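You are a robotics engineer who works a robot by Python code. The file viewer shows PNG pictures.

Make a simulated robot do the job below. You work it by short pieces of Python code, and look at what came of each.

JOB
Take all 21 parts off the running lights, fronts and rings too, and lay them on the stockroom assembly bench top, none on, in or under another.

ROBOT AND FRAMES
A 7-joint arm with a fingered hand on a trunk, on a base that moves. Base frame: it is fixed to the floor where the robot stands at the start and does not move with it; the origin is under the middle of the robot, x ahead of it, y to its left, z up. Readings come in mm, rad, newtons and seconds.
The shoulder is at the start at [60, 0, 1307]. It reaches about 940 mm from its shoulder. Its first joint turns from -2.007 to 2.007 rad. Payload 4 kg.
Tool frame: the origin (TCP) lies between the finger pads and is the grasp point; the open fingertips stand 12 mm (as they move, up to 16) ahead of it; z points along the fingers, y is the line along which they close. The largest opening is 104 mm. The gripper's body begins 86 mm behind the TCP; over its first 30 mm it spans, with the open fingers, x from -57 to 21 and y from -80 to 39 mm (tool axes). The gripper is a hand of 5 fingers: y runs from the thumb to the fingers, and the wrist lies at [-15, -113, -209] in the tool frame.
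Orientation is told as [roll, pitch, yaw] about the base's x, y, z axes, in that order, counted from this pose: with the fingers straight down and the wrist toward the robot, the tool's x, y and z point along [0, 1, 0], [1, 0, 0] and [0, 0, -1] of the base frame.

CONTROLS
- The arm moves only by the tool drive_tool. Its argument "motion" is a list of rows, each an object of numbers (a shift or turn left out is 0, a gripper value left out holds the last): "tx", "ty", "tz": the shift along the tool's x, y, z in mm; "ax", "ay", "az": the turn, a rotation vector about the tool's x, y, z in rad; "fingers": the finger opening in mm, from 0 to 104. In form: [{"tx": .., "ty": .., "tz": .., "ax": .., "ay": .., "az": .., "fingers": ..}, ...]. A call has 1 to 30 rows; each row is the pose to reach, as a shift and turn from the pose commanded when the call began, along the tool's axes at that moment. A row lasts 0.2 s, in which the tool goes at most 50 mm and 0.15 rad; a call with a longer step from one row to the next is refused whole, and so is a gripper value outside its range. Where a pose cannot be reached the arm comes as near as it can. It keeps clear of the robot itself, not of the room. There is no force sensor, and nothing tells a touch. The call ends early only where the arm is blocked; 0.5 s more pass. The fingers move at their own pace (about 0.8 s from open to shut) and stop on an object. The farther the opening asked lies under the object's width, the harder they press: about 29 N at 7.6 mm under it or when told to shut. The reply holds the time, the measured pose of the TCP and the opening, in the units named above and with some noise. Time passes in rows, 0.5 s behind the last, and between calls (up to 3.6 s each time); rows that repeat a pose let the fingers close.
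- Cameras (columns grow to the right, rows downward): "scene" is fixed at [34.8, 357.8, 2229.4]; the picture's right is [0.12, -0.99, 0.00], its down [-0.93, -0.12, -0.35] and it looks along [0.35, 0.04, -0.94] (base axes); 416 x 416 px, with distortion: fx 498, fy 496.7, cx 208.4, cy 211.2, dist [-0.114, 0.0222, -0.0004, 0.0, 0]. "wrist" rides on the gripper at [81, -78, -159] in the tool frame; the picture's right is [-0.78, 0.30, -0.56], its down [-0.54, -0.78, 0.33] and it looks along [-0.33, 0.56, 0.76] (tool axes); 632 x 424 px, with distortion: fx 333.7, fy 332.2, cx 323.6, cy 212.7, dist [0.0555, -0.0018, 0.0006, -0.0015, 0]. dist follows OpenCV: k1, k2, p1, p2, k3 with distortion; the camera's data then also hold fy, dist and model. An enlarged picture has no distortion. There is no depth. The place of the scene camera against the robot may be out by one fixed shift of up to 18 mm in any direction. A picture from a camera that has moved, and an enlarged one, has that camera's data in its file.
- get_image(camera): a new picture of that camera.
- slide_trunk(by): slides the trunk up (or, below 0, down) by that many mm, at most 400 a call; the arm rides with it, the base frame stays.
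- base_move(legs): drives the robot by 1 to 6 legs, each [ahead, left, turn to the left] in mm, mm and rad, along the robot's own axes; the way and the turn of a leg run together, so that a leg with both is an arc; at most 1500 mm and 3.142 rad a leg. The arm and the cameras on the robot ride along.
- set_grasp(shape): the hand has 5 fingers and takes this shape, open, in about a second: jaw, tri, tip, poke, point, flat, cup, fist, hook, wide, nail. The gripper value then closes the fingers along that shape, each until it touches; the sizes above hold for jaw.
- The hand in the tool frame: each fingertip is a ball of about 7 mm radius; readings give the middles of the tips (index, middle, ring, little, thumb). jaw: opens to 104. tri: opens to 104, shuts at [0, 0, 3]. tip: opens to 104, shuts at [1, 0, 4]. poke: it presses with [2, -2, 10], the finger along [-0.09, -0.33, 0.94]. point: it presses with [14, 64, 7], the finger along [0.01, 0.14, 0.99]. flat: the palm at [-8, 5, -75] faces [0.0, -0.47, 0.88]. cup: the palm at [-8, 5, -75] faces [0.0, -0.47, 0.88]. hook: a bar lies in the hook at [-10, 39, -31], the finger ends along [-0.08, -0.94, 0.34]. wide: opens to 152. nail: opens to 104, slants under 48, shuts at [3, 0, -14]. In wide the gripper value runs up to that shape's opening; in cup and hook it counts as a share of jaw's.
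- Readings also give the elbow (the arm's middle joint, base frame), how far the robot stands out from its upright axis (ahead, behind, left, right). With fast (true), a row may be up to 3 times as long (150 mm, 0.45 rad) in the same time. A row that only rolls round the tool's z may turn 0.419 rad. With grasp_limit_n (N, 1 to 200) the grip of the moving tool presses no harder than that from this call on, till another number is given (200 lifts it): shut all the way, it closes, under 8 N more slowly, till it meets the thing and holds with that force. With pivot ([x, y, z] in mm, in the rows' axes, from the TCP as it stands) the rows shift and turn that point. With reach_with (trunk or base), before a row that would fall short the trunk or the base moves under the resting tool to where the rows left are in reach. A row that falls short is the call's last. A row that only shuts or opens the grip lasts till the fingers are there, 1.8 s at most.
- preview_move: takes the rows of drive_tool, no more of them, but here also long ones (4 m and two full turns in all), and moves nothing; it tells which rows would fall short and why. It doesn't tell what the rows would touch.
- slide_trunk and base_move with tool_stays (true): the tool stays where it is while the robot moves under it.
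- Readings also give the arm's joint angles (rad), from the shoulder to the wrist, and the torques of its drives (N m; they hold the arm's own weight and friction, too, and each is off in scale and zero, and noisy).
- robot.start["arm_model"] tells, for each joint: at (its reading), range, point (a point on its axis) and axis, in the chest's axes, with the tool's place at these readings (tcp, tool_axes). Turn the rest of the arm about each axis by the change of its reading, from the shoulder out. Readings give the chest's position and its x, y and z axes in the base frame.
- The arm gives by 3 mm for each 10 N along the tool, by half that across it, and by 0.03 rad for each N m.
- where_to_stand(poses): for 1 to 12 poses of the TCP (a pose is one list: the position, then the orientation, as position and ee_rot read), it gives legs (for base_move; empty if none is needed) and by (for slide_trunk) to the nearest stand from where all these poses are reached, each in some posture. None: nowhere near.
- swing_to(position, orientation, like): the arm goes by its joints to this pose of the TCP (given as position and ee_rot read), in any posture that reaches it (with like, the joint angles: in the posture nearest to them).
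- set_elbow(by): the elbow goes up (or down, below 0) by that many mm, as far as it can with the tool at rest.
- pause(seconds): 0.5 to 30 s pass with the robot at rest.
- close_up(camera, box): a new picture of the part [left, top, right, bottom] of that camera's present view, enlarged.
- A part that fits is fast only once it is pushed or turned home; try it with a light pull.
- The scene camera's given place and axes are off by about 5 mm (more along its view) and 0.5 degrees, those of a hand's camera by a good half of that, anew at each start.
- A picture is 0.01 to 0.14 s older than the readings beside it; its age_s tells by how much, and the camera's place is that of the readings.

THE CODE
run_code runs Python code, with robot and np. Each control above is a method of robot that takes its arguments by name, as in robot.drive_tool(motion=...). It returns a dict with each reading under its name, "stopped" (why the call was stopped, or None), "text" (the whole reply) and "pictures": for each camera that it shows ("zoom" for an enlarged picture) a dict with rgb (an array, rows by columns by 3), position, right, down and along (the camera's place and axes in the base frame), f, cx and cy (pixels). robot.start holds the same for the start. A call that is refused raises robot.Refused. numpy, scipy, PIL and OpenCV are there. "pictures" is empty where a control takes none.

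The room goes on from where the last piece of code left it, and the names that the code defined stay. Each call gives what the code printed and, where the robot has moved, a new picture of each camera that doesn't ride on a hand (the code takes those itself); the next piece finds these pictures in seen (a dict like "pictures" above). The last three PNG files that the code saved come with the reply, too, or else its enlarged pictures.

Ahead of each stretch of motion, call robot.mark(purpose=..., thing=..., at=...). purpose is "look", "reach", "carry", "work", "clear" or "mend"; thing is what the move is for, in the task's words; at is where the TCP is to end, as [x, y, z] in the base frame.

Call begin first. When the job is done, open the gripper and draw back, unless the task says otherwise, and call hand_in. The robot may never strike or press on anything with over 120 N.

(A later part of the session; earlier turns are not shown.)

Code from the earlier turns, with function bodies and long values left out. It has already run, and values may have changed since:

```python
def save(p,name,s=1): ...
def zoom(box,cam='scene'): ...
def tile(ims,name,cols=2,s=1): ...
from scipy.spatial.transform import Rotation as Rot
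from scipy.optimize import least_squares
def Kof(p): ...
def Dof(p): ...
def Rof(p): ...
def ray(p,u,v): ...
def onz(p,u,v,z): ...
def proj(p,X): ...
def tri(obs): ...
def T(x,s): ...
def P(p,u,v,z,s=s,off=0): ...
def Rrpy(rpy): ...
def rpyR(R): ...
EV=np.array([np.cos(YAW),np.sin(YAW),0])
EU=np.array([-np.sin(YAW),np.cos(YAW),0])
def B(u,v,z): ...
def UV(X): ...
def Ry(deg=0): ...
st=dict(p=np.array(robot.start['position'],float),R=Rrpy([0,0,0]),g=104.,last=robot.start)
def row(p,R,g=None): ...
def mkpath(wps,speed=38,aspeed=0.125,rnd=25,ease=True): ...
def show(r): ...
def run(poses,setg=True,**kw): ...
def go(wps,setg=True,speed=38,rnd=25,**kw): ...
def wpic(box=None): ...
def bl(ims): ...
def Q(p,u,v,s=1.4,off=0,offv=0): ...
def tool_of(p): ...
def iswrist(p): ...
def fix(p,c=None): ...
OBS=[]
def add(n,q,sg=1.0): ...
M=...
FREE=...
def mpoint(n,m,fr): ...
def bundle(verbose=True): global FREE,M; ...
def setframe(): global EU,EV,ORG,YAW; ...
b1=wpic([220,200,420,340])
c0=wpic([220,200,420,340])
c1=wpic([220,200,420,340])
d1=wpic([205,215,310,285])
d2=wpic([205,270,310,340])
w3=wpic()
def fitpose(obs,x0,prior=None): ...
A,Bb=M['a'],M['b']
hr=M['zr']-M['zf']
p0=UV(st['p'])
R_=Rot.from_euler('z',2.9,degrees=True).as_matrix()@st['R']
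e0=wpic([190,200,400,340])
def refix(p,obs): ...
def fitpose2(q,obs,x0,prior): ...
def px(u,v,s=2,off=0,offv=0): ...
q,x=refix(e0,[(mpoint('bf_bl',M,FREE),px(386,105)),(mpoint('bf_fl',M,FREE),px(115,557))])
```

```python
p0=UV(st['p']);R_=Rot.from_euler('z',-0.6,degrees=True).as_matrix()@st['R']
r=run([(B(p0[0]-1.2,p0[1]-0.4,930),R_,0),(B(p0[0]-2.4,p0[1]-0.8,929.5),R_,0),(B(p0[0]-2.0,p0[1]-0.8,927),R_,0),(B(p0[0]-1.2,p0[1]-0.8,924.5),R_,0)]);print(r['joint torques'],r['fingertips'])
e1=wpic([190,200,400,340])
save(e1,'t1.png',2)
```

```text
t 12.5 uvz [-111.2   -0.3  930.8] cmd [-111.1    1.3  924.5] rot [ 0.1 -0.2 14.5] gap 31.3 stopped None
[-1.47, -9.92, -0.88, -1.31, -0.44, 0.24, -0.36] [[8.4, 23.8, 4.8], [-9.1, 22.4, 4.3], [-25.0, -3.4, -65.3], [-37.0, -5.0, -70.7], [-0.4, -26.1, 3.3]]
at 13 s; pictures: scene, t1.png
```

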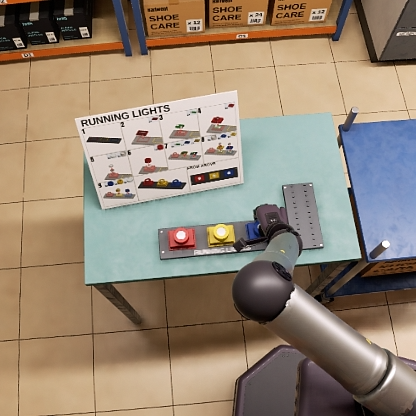

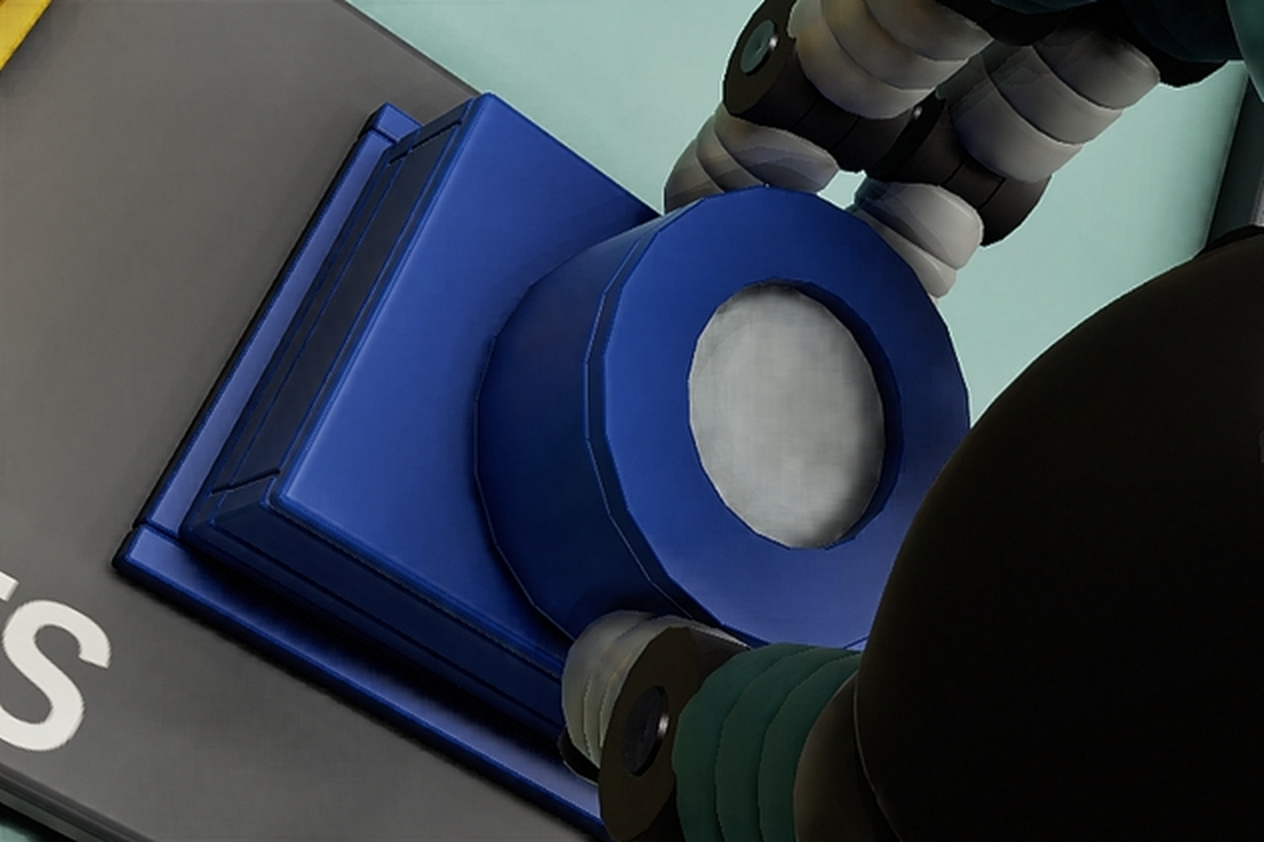

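```python
q,x=refix(d1,[(mpoint('bf_bl',M,FREE),px(302,97,1.4))])
for uv in [(302,97),(320,153),(286,135),(313,178)]: print(UV(onz(q,*px(*uv,1.4),M['zn'])))
q2,x=refix(d2,[(mpoint('bf_fl',M,FREE),proj(fix(d2),onz(fix(w3),*px(401,598,2),M['zn']))[0])])
print(UV(onz(fix(d2),*px(922,212,1.4,884),M['zn'])),UV(onz(fix(w3),*px(401,598,2),M['zn'])))
f1=wpic([225,205,300,255]);f2=wpic([200,270,275,320]);tile([f1,f2],'t1.png',2,1.4)
```

```text
[-72.3  28.4 895.1]
[-76.   24.7 895.1]
[-72.7  24.5 895.1]
[-76.5  22.4 895.1]
[-75.8 -23.7 895.1] [-72.  -27.8 895.1]
at 13 s; pictures: t1.png
```

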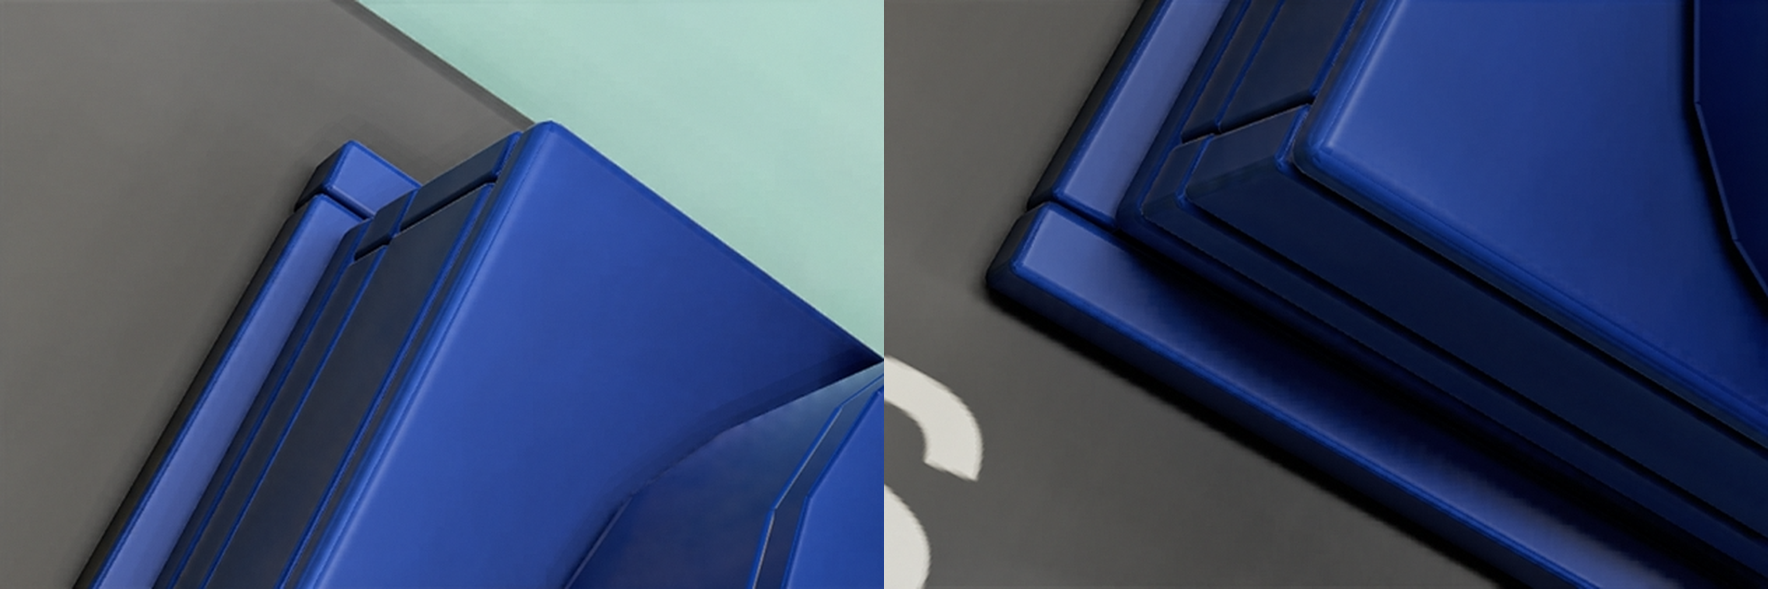

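```python
p0=UV(st['p']);R_=Rot.from_euler('z',-0.5,degrees=True).as_matrix()@st['R']
r=run([(B(-111.1,1.5,930),R_,0),(B(-111.5,1.7,933),R_,0),(B(-112.9,1.8,933),R_,0),(B(-112.9,1.8,931.5),R_,0),(B(-112.2,1.8,929.5),R_,0),(B(-111,1.8,927),R_,0),(B(-110.2,1.8,924.5),R_,0)]);print(r['joint torques'],r['fingertips'])
e2=wpic([190,200,400,340])
save(e2,'t1.png',2)
```

```text
t 14.3 uvz [-111.7   -0.4  928. ] cmd [-110.2    1.8  924.5] rot [ 0.1  0.1 14.1] gap 31.0 stopped None
[-2.07, -10.89, -1.31, -2.73, -0.19, -0.11, -0.16] [[8.4, 23.8, 4.8], [-9.0, 22.4, 3.5], [-25.0, -3.4, -65.3], [-37.0, -5.0, -70.7], [-0.4, -26.1, 3.3]]
at 14 s; pictures: scene, t1.png
```

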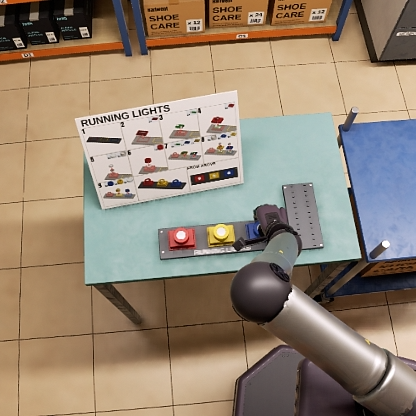

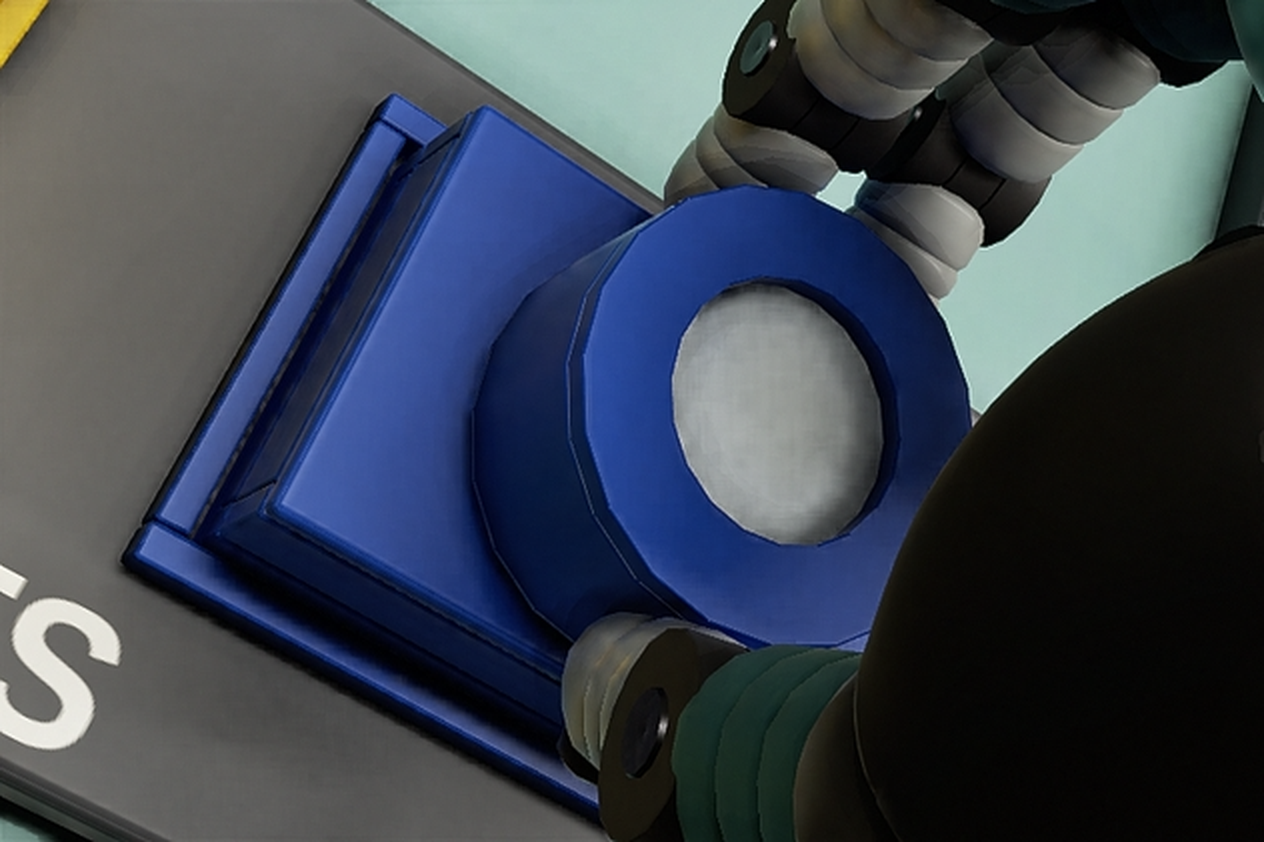

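```python
robot.mark(purpose='work',thing='blue ring',at=list(B(-110.8,1.5,927)))
Rb=st['R'].copy()
def Rz(d,R=None): return Rot.from_euler('z',d,degrees=True).as_matrix()@(Rb if R is None else R)
r=run([(B(-110.8,1.5,926.5),Rz(a),0) for a in (3,8,14,20,25)]);print(r['joint torques'],r['fingertips'])
e3=wpic([190,200,400,340])
save(e3,'t1.png',2)
```

```text
t 15.7 uvz [-110.8    1.4  928.3] cmd [-110.8    1.5  926.5] rot [-0.2  0.  38.7] gap 31.1 stopped None
[-1.77, -13.12, -1.2, -2.86, -0.18, -0.28, -0.16] [[8.5, 23.9, 4.7], [-8.8, 21.9, 1.9], [-25.0, -3.4, -65.3], [-37.0, -5.0, -70.7], [0.8, -25.1, 3.2]]
at 16 s; pictures: scene, t1.png
```

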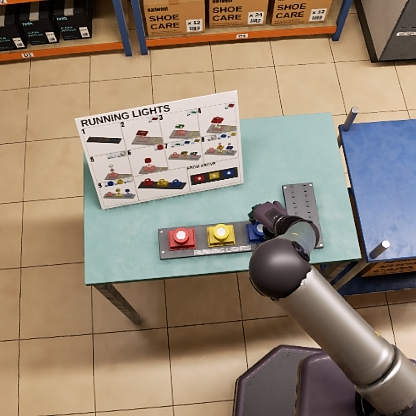

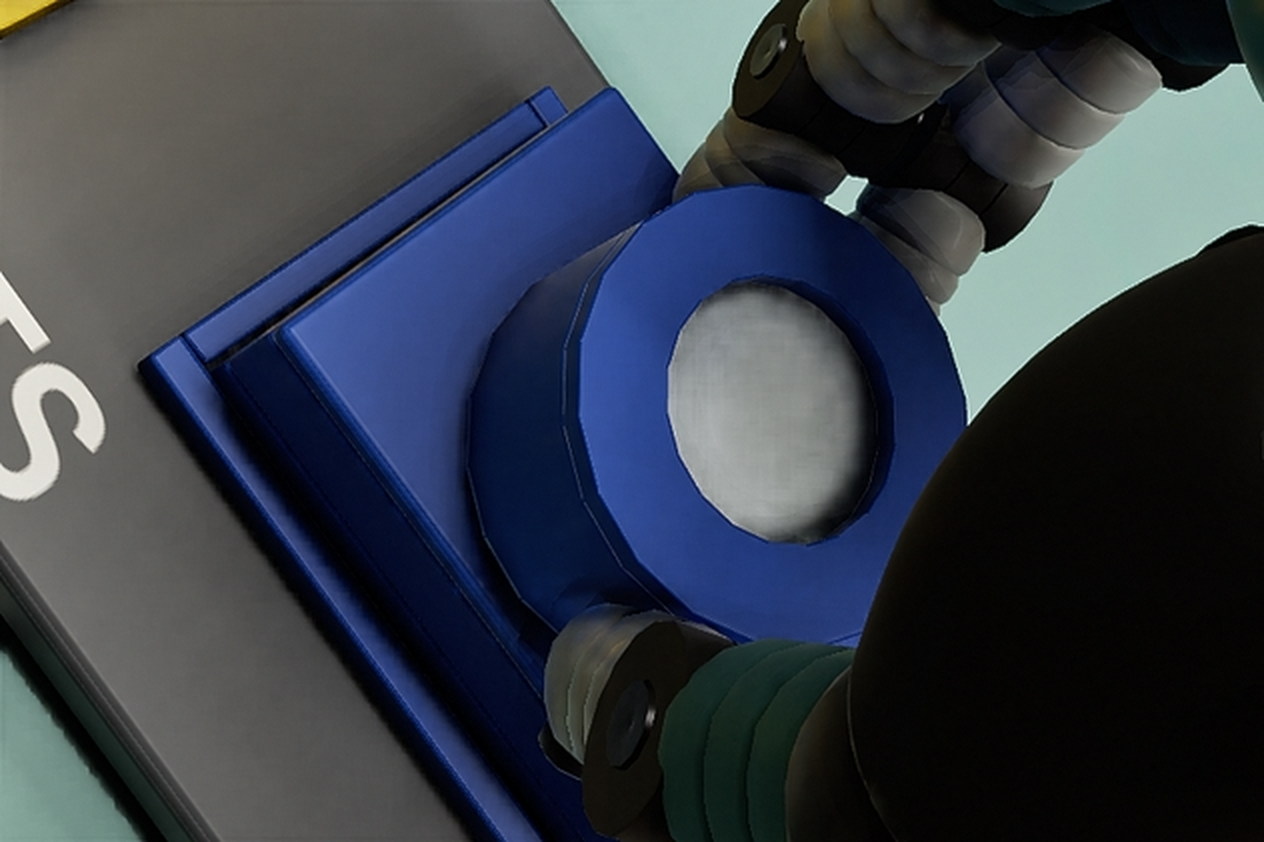

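```python
def ringang(p,ctr,vs,z,s=2):
    c=UV(onz(fix(p),*px(*ctr,s),z));out=[]
    for v in vs:
        w=UV(onz(fix(p),*px(*v,s),z))-c;out.append((round(np.degrees(np.arctan2(w[0],w[1])),1),round(np.hypot(w[0],w[1]),1)))
    return c,out
def yawof(p,a,b,z,s=2):
    d=UV(onz(fix(p),*px(*a,s),z))-UV(onz(fix(p),*px(*b,s),z));return np.degrees(np.arctan2(d[0],d[1]))
print(ringang(e2,(786,411),[(583,352),(590,433),(612,512),(654,581)],M['zr']),yawof(e2,(484,106),(273,508),M['zf']),yawof(e2,(393,94),(128,556),M['zn']))
print(ringang(e3,(780,409),[(580,340),(581,420),(601,500),(641,571)],M['zr']),yawof(e3,(612,87),(279,329),M['zf']),yawof(e3,(550,86),(143,362),M['zn']))
g1=wpic([270,225,360,305]);save(g1,'t1.png',2)
```

```text
(array([-109.1,   -1.9,  937.7]), [(np.float64(106.2), np.float64(20.9)), (np.float64(125.7), np.float64(20.4)), (np.float64(144.9), np.float64(20.7)), (np.float64(163.6), np.float64(21.1))]) 0.12928779314099328 -0.38396100123949417
(array([-109.1,    0.1,  937.7]), [(np.float64(128.6), np.float64(21.1)), (np.float64(147.9), np.float64(20.7)), (np.float64(167.2), np.float64(20.9)), (np.float64(-173.9), np.float64(21.3))]) 1.232654091986283 0.3634924285031632
at 16 s; pictures: t1.png
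```

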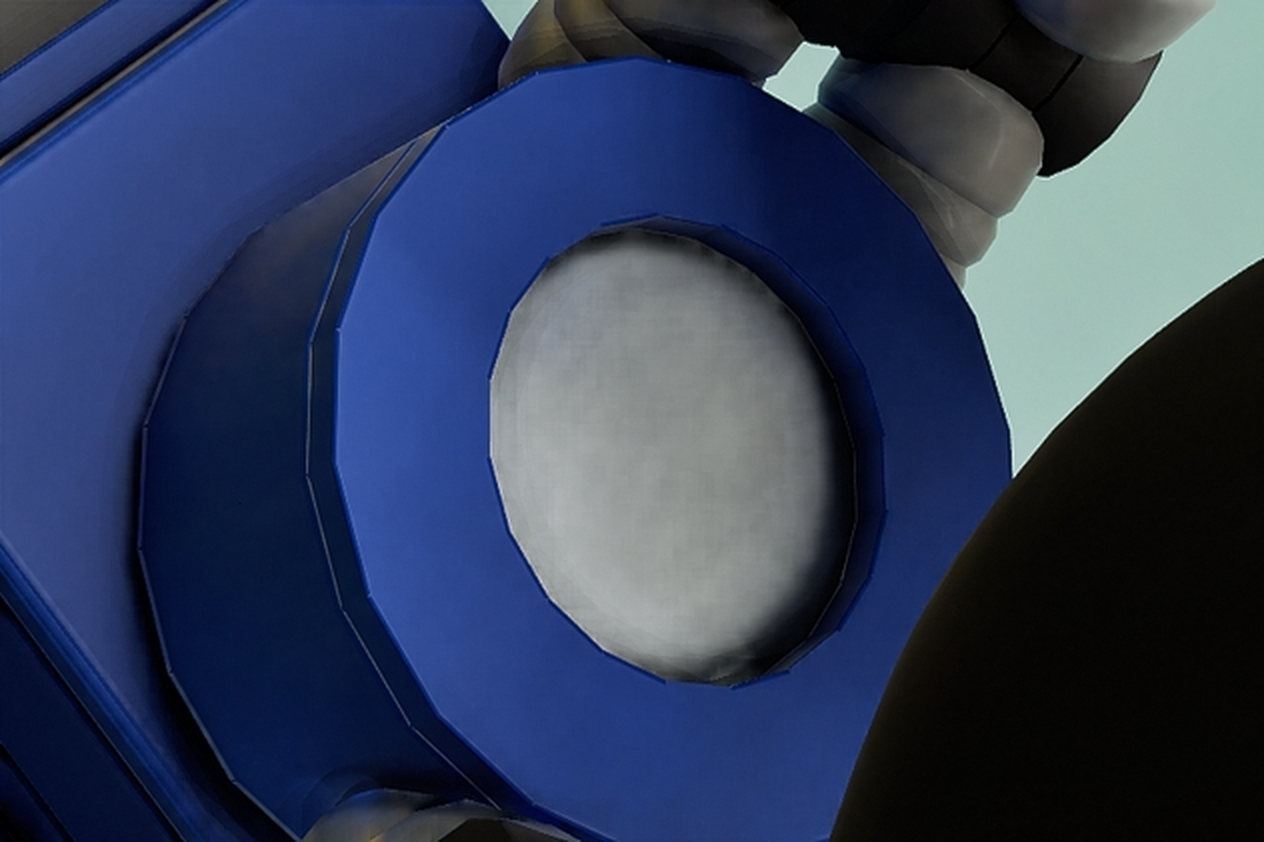

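```python
r=run([(B(-110.6,1.5,z),Rz(a),0) for z,a in ((928.5,27),(930,29),(932,31),(934,32))]);print(r['joint torques'],r['fingertips'])
e4=wpic([190,200,400,340])
save(e4,'t1.png',2)
```

```text
t 17.0 uvz [-110.6   -0.4  934.3] cmd [-110.6    1.5  934. ] rot [-0.1  0.  46.2] gap 31.0 stopped None
[-0.61, -15.33, -3.05, -3.63, 0.31, -0.59, -0.03] [[8.5, 23.9, 4.7], [-8.8, 21.9, 1.9], [-25.0, -3.4, -65.3], [-37.0, -5.0, -70.7], [-0.3, -25.5, 2.4]]
at 17 s; pictures: scene, t1.png
```

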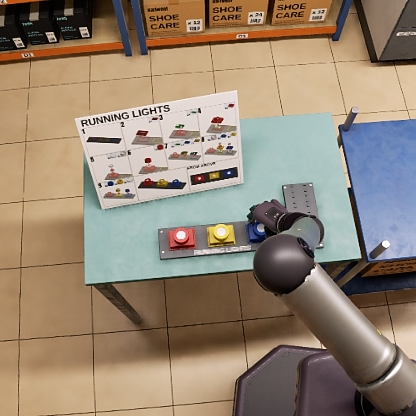

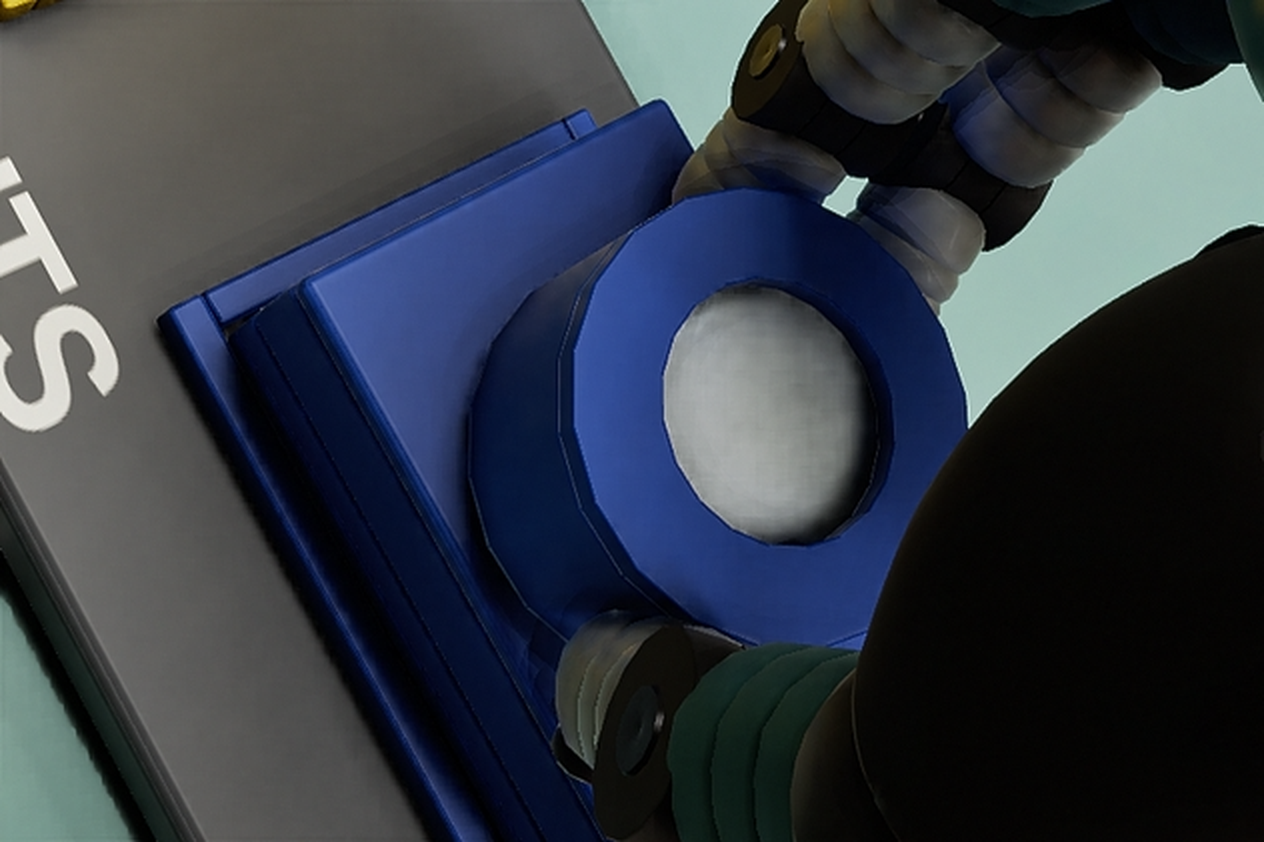

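```python
def bodyfit(p,fr,top,ring,u0=-109.7,nm='bf',s=2):
    q,x=refix(p,[(mpoint(nm+'_'+k,M,FREE),px(*uv,s)) for k,uv in fr.items()])
    sg=lambda k:((1 if k[0]=='b' else -1)*Bb,(1 if k[1]=='l' else -1)*A,0)
    x,f=fitpose2(q,[(sg(k),px(*uv,s)) for k,uv in top.items()]+[((0,0,hr),px(*ring,s))],[0,u0,914,0,0,0],[1,1,5,2,2,5]);print(x,f)
bodyfit(e2,dict(bl=(393,94),fl=(128,556)),dict(bl=(484,106),fl=(273,508)),(786,411))
bodyfit(e3,dict(bl=(550,86),fl=(143,362)),dict(bl=(612,87),fl=(279,329)),(780,409))
bodyfit(e4,dict(bl=(585,109),fl=(165,316)),dict(bl=(662,99),fl=(306,281)),(779,411))
print(ringang(e4,(779,411),[(573,347),(574,427),(594,505),(633,577)],M['zr']+5))
print(st['last']['text'])
g2=wpic([270,225,360,305]);tile([g1,g2],'t1.png',2,1.4)
```

```text
[   0.3 -110.9  911.4    0.6    0.3   -0. ] [ 0.  -0.1 -0.4  0.1  0.2 -0.1  0.3 -1.2 -0.5  0.3  0.2 -0. ]
[   0.9 -109.4  912.5   -0.2    0.4    1.1] [ 0.1  0.1 -0.5 -0.   0.3  0.   0.9  0.3 -0.3 -0.1  0.2  0.2]
[   1.1 -109.5  915.2   -0.3   -0.7    0.4] [ 0.1  0.2 -0.5 -0.2  0.3  0.1  1.1  0.2  0.2 -0.2 -0.3  0.1]
(array([-110.1,   -0.8,  942.7]), [(np.float64(137.4), np.float64(21.4)), (np.float64(156.2), np.float64(21.3)), (np.float64(174.4), np.float64(21.5)), (np.float64(-167.4), np.float64(21.9))])
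t: 17.0
position: [486.7, 267.2, 934.3]
ee_rot: [-0.002, 0.0, 0.806]
finger_gap: 31.0
shape: tri
fingertips: [[8.5, 23.9, 4.7], [-8.8, 21.9, 1.9], [-25.0, -3.4, -65.3], [-37.0, -5.0, -70.7], [-0.3, -25.5, 2.4]]
joint angles: [-0.929, 1.175, -0.567, 1.822, -0.791, -0.696, 0.908]
joint torques: [-0.61, -15.33, -3.05, -3.63, 0.31, -0.59, -0.03]
elbow: [252.8, 258.9, 1442.0]
joints allow a turn about the tool's z of: [3.665, -5.76]
trunk travel left (down, up): [-887.0, 103.0]
robot x, y, heading: [0.0, 0.5, 0.0]
stands out: [548.0, 276.0, 340.0, 276.0]
chest position: [1.6, 2.4, 1306.7]
chest axes: [[1.0, 0.0001, -0.0016], [-0.0001, 1.0, -0.0019], [0.0016, 0.0019, 1.0]]
at 17 s; pictures: t1.png
```

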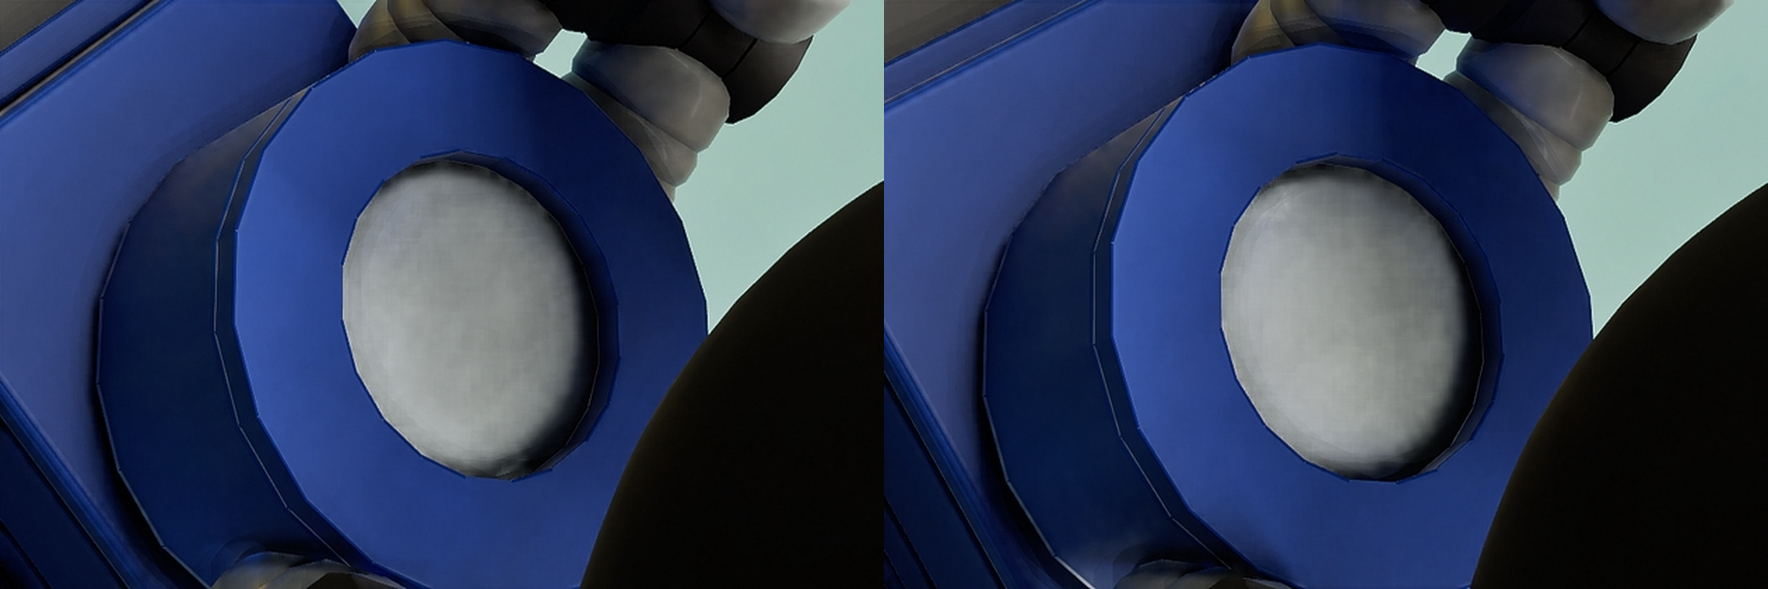

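```python
ps=[(B(-110.6,1.5,931),Rz(32),0),(B(-110.6,1.5,928.3),Rz(33),0)]+[(B(-110.6,1.3,928.3+0.01*(a-33)),Rz(a),0) for a in (42,56,70,84,95,100)]
print(robot.preview_move(motion=[row(*p) for p in ps])['text'])
r=run(ps);print(r['joint torques'],r['fingertips'],r['joint angles'])
e5=wpic([190,200,400,340])
save(e5,'t1.png',2)
```

```text
every row is in reach
fingertips at the last pose, as now bent (base frame): [[470.0, 286.0, 925.0], [486.0, 291.0, 926.0], [511.0, 274.0, 994.0], [523.0, 278.0, 1000.0], [497.0, 244.0, 926.0]]
t 19.1 uvz [-109.7   -0.5  930. ] cmd [-110.6    1.3  929. ] rot [  0.4   0.1 114.2] gap 30.8 stopped None
[0.69, -15.53, -4.0, -3.6, -0.48, -0.41, 0.0] [[8.5, 23.9, 4.7], [-8.4, 23.3, 2.9], [-25.0, -3.4, -65.3], [-37.0, -5.0, -70.7], [-1.8, -25.6, 2.8]] [-0.761, 1.337, -0.668, 1.379, -1.62, -1.279, 0.609]
at 19 s; pictures: scene, t1.png
```

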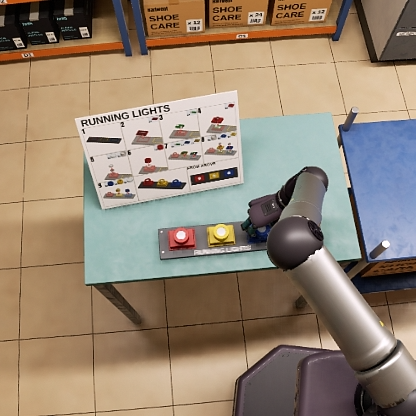

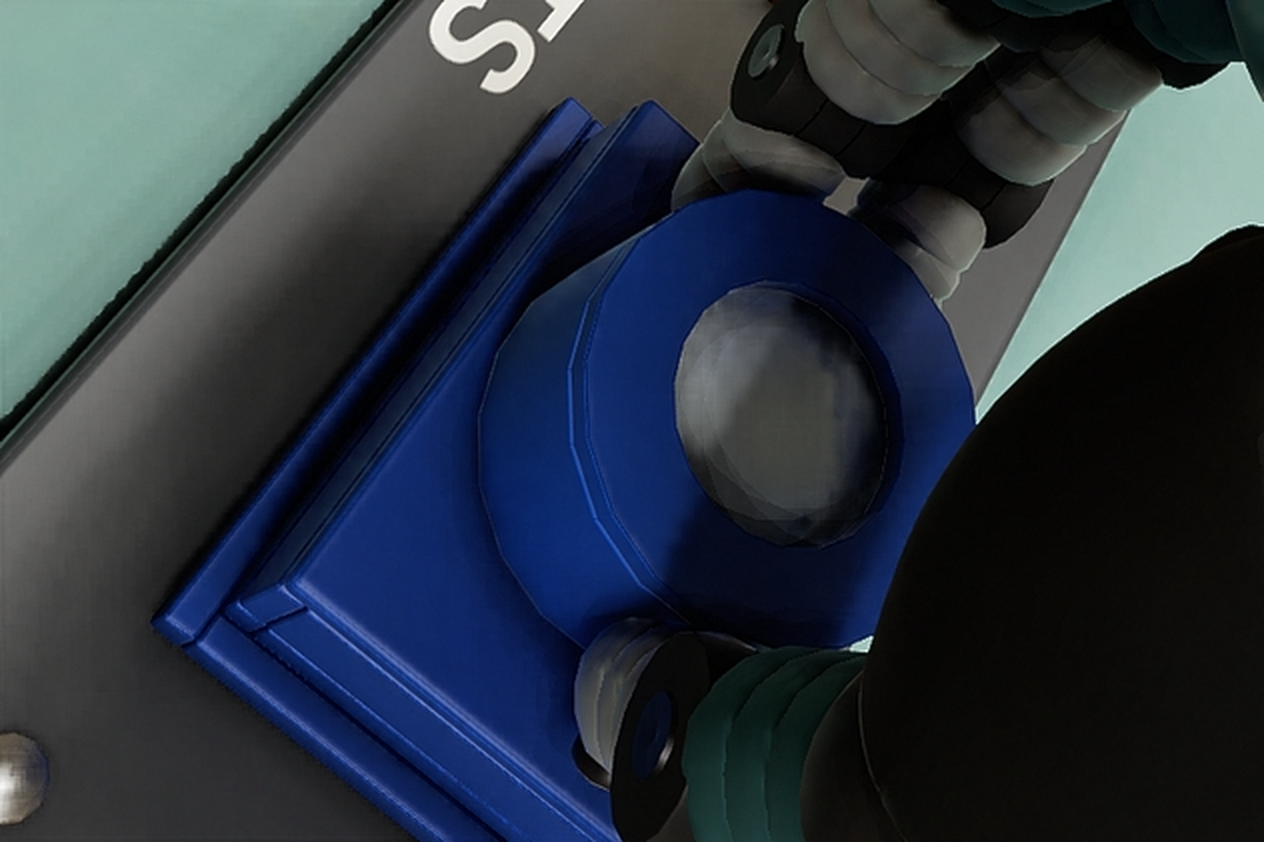

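```python
bodyfit(e5,dict(fl=(571,97),fr=(155,622)),dict(fl=(650,100),fr=(291,583)),(788,414))
r=run([(B(-110.4,1.3,z),Rz(100),0) for z in (931,933,934.5)]);print(r['joint torques'],r['fingertips'])
e6=wpic([190,200,400,340])
tile([e5,e6],'t1.png',2,1.4)
```

```text
[  -0.3 -109.5  913.     0.1   -1.     0.3] [-0.1  0.  -0.  -0.   0.1  0.1 -0.3  0.2 -0.2  0.  -0.5  0.1]
t 20.0 uvz [-110.2    0.5  933.5] cmd [-110.4    1.3  934.5] rot [  0.4  -0.1 114.2] gap 30.8 stopped None
[-0.81, -17.35, -3.86, -4.29, 0.21, -0.71, 0.06] [[8.5, 23.9, 4.7], [-8.4, 23.3, 2.9], [-25.0, -3.4, -65.3], [-37.0, -5.0, -70.7], [-0.8, -26.7, 3.0]]
at 20 s; pictures: scene, t1.png
```

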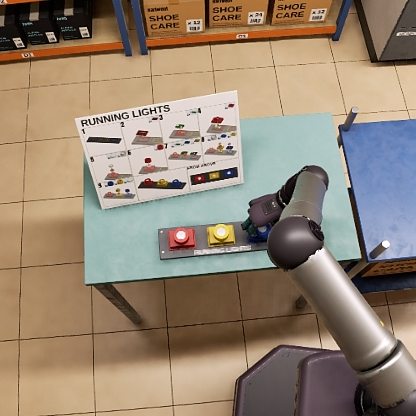

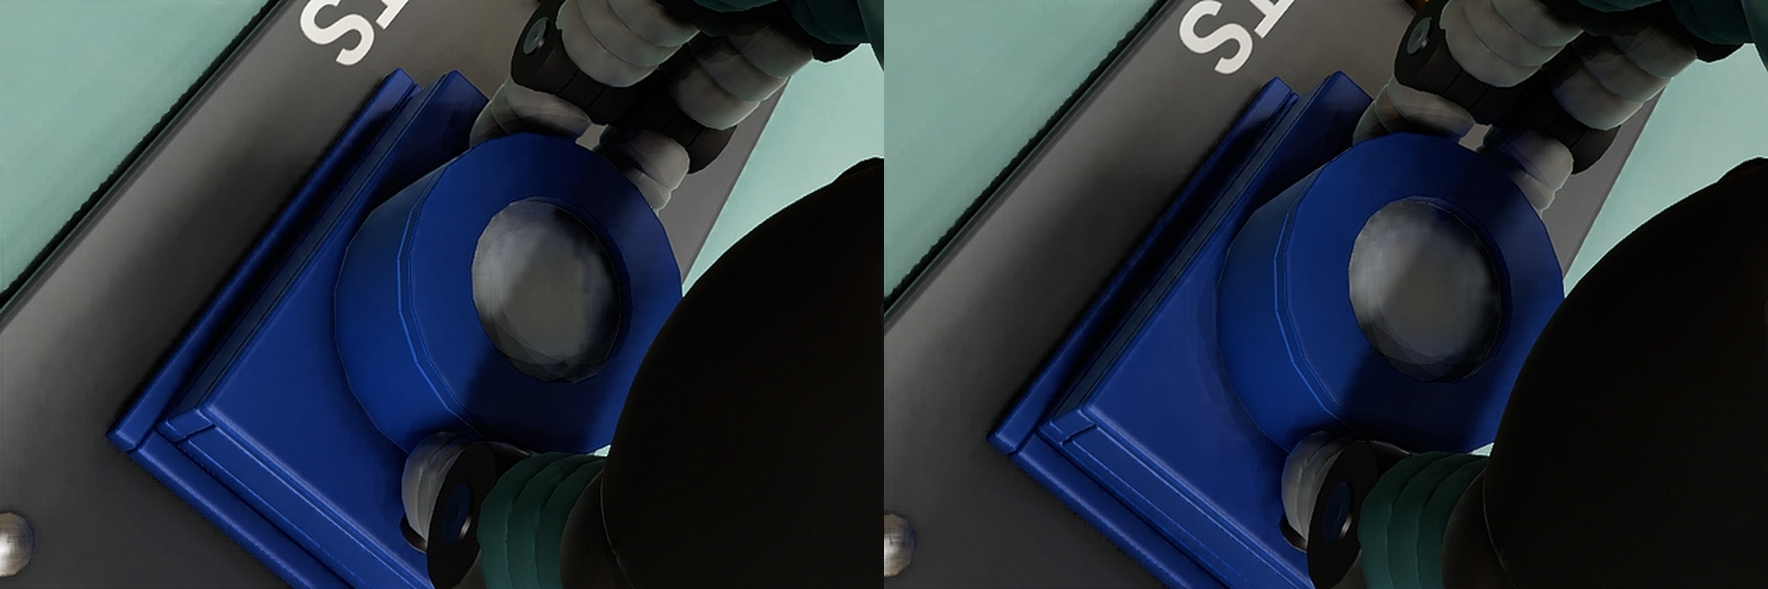

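```python
bodyfit(e6,dict(fl=(393,77),fr=(104,439)),dict(fl=(455,70),fr=(198,406)),(547,289),s=1.4)
h1=wpic([205,275,295,335]);h2=wpic([260,205,350,265]);h3=wpic([262,240,352,310])
def bright(p,g=0.6): return (255*(p['rgb']/255.)**g).astype(np.uint8)
tile([bright(h1),bright(h2)],'t1.png',2,1.4);save(bright(h3),'t2.png',2)
sz=zoom([235,205,285,255]);save(bright(sz),'t3.png',2)
```

```text
[  -1.1 -110.2  917.2    0.7   -1.5   -0.2] [-0.1  0.1  0.4 -0.2 -0.2  0.3 -1.1 -0.5  0.6  0.3 -0.7 -0. ]
at 20 s; pictures: t1.png, t2.png, t3.png
```

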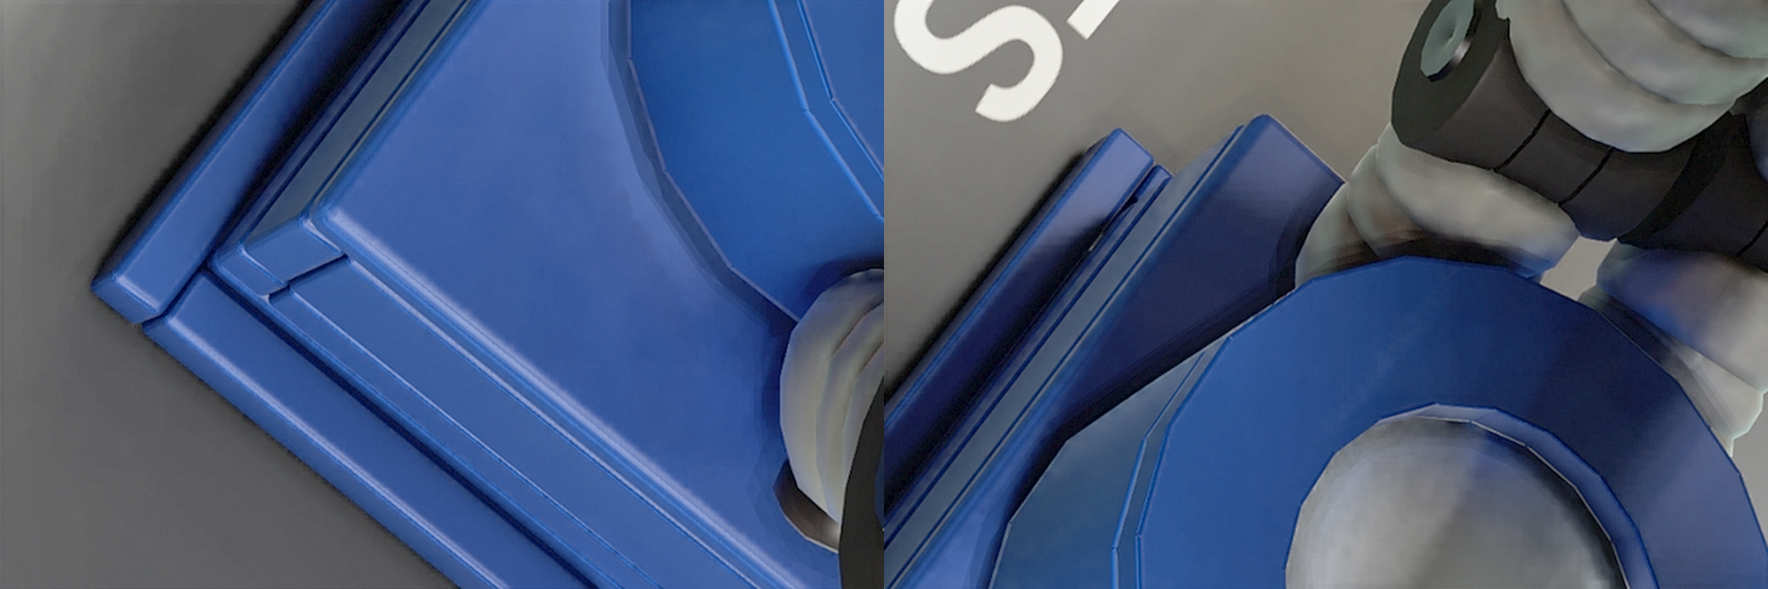

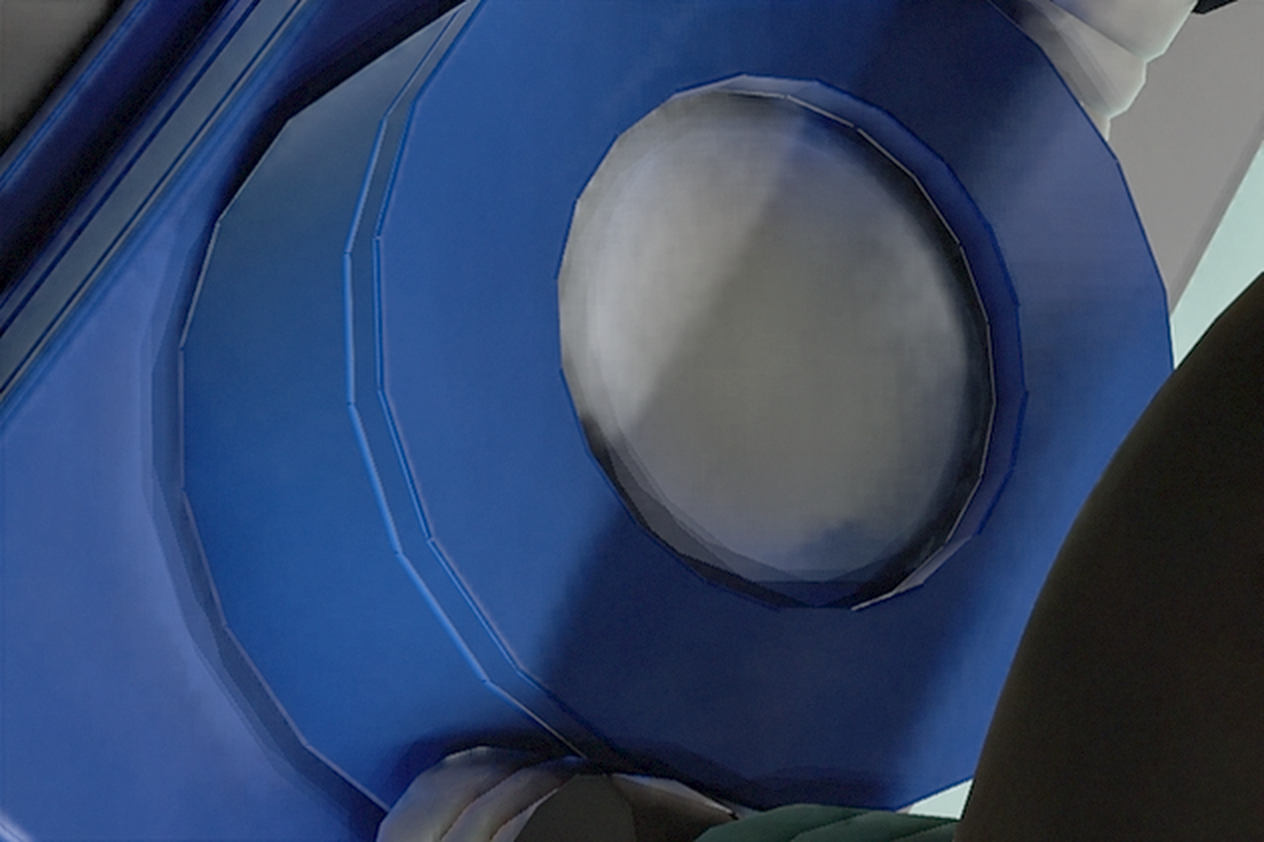

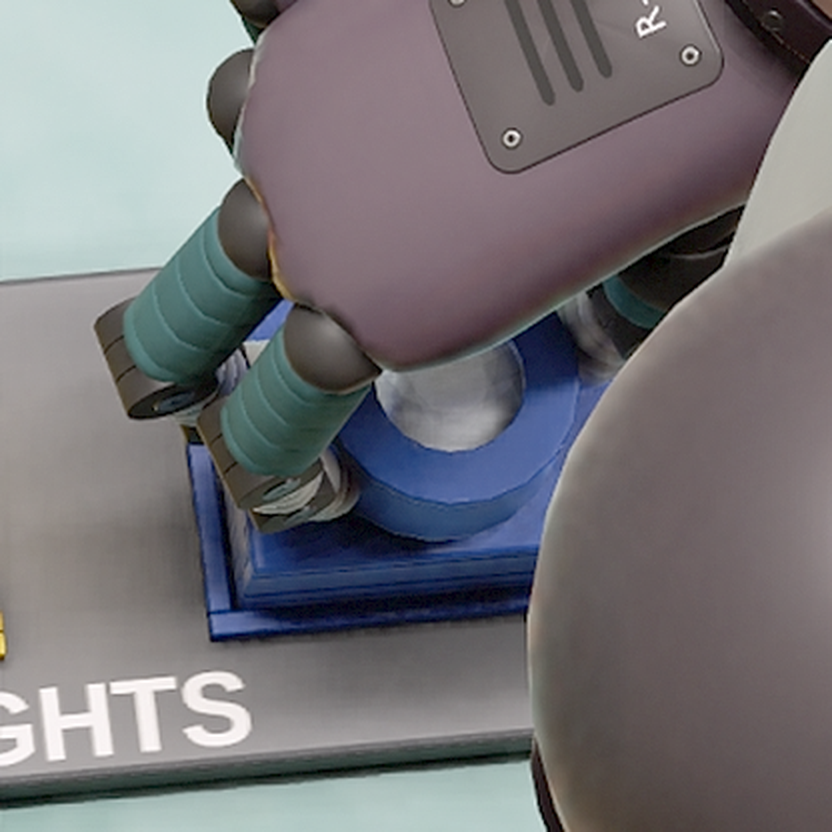

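```python
r=run([(B(-110.2,2.3,934.5),Rz(100),0),(B(-110.1,2.4,936),Rz(100),0),(B(-110.1,2.4,937.5),Rz(100),0)]);print(r['joint torques'],r['fingertips'])
e7=wpic([190,200,400,340])
tile([bright(e6),bright(e7)],'t1.png',2,1.4)
```

```text
t 20.8 uvz [-109.8    1.   936.4] cmd [-110.1    2.4  937.5] rot [  0.3   0.1 114. ] gap 30.8 stopped None
[-1.47, -17.01, -2.94, -5.61, 0.47, -0.73, 0.0] [[8.5, 23.9, 4.7], [-9.2, 22.1, 3.4], [-25.0, -3.4, -65.3], [-37.0, -5.0, -70.7], [-0.1, -25.3, 2.8]]
at 21 s; pictures: scene, t1.png
```

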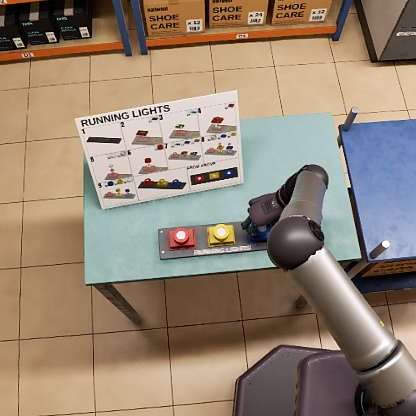

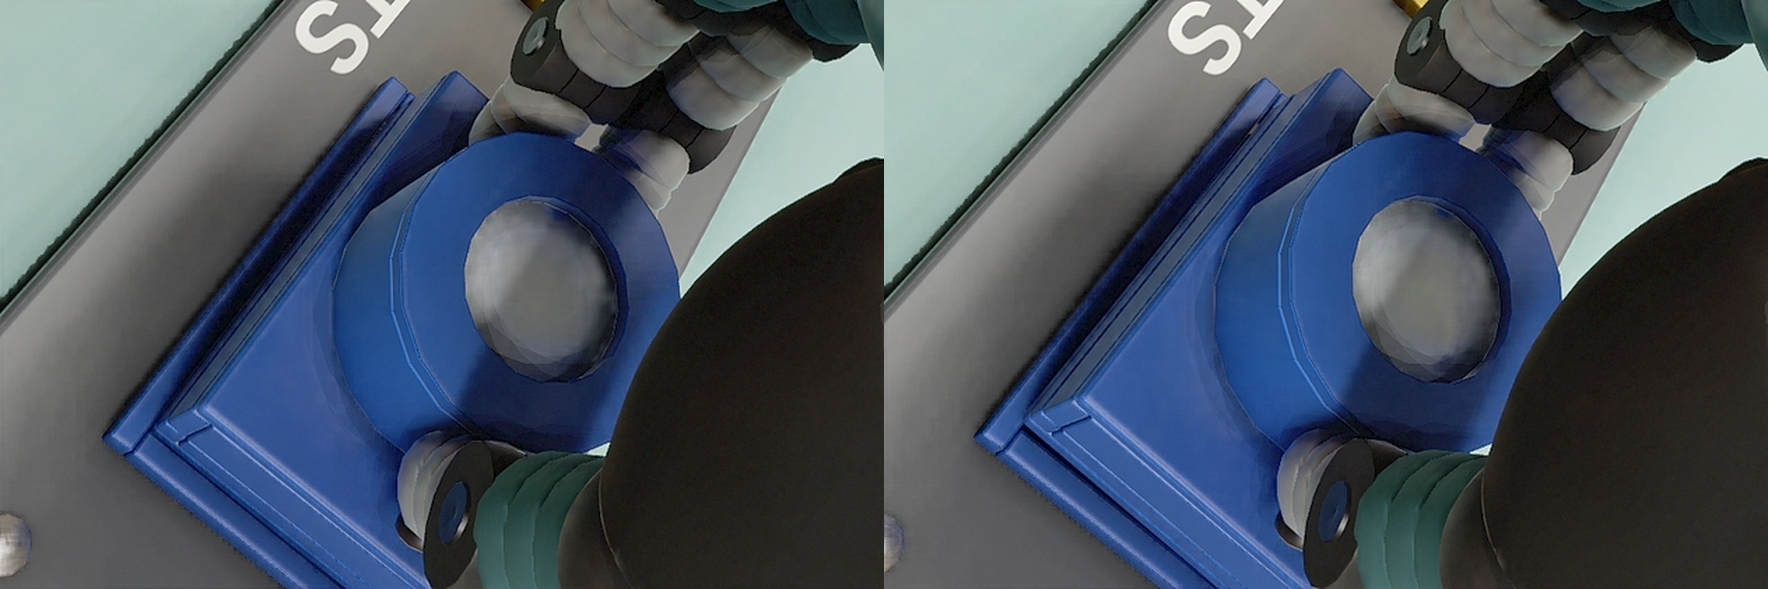

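```python
def ringh(p,top,ring,s=2,off=0):
    q=fix(p);sg=lambda k:np.array([(1 if k[1]=='l' else -1)*A,(1 if k[0]=='b' else -1)*Bb])
    ks=list(top);Wp=[UV(onz(q,*px(*top[k],s,off),M['zf']))[:2] for k in ks];Lp=[sg(k) for k in ks]
    dw=Wp[1]-Wp[0];dl=Lp[1]-Lp[0];an=np.arctan2(dw[1],dw[0])-np.arctan2(dl[1],dl[0]);R2=np.array([[np.cos(an),-np.sin(an)],[np.sin(an),np.cos(an)]])
    c=np.mean([w-R2@l for w,l in zip(Wp,Lp)],0)
    o,d=ray(q,*px(*ring,s,off));o=UV(o);d=np.array([d@EU,d@EV,d[2]]);t=((c-o[:2])@d[:2])/(d[:2]@d[:2]);X=o+t*d
    print('centre',c,'len',np.round(np.linalg.norm(dw),2),'h %.2f'%(X[2]-M['zf']),'miss',np.round(X[:2]-c,2))
ringh(b1,dict(bl=(242,73),fl=(103,360)),(456,283),1.4)
ringh(c0,dict(bl=(230,75),fl=(93,362)),(445,287),1.4)
ringh(e2,dict(bl=(484,106),fl=(273,508)),(786,411.5))
ringh(e3,dict(bl=(612,87),fl=(279,329)),(780,409.5))
ringh(e5,dict(fl=(650,100),fr=(291,583)),(788,414))
cr=lambda p:bright(p)[110:300,300:480]
tile([cr(e0),cr(e2),cr(e3),cr(e4),cr(e5),cr(e7)],'t1.png',3,3)
```

```text
centre [-110.8   -0.4] len 46.95 h 23.82 miss [0.1 0.1]
centre [-110.3    1. ] len 46.59 h 23.27 miss [-0.2 -0.2]
centre [-109.6   -1.6] len 46.24 h 23.63 miss [0.1 0.1]
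centre [-109.3   -0. ] len 46.65 h 24.49 miss [0.1 0. ]
centre [-110.1    0.4] len 65.33 h 24.48 miss [ 0.2 -0.3]
at 21 s; pictures: t1.png
```

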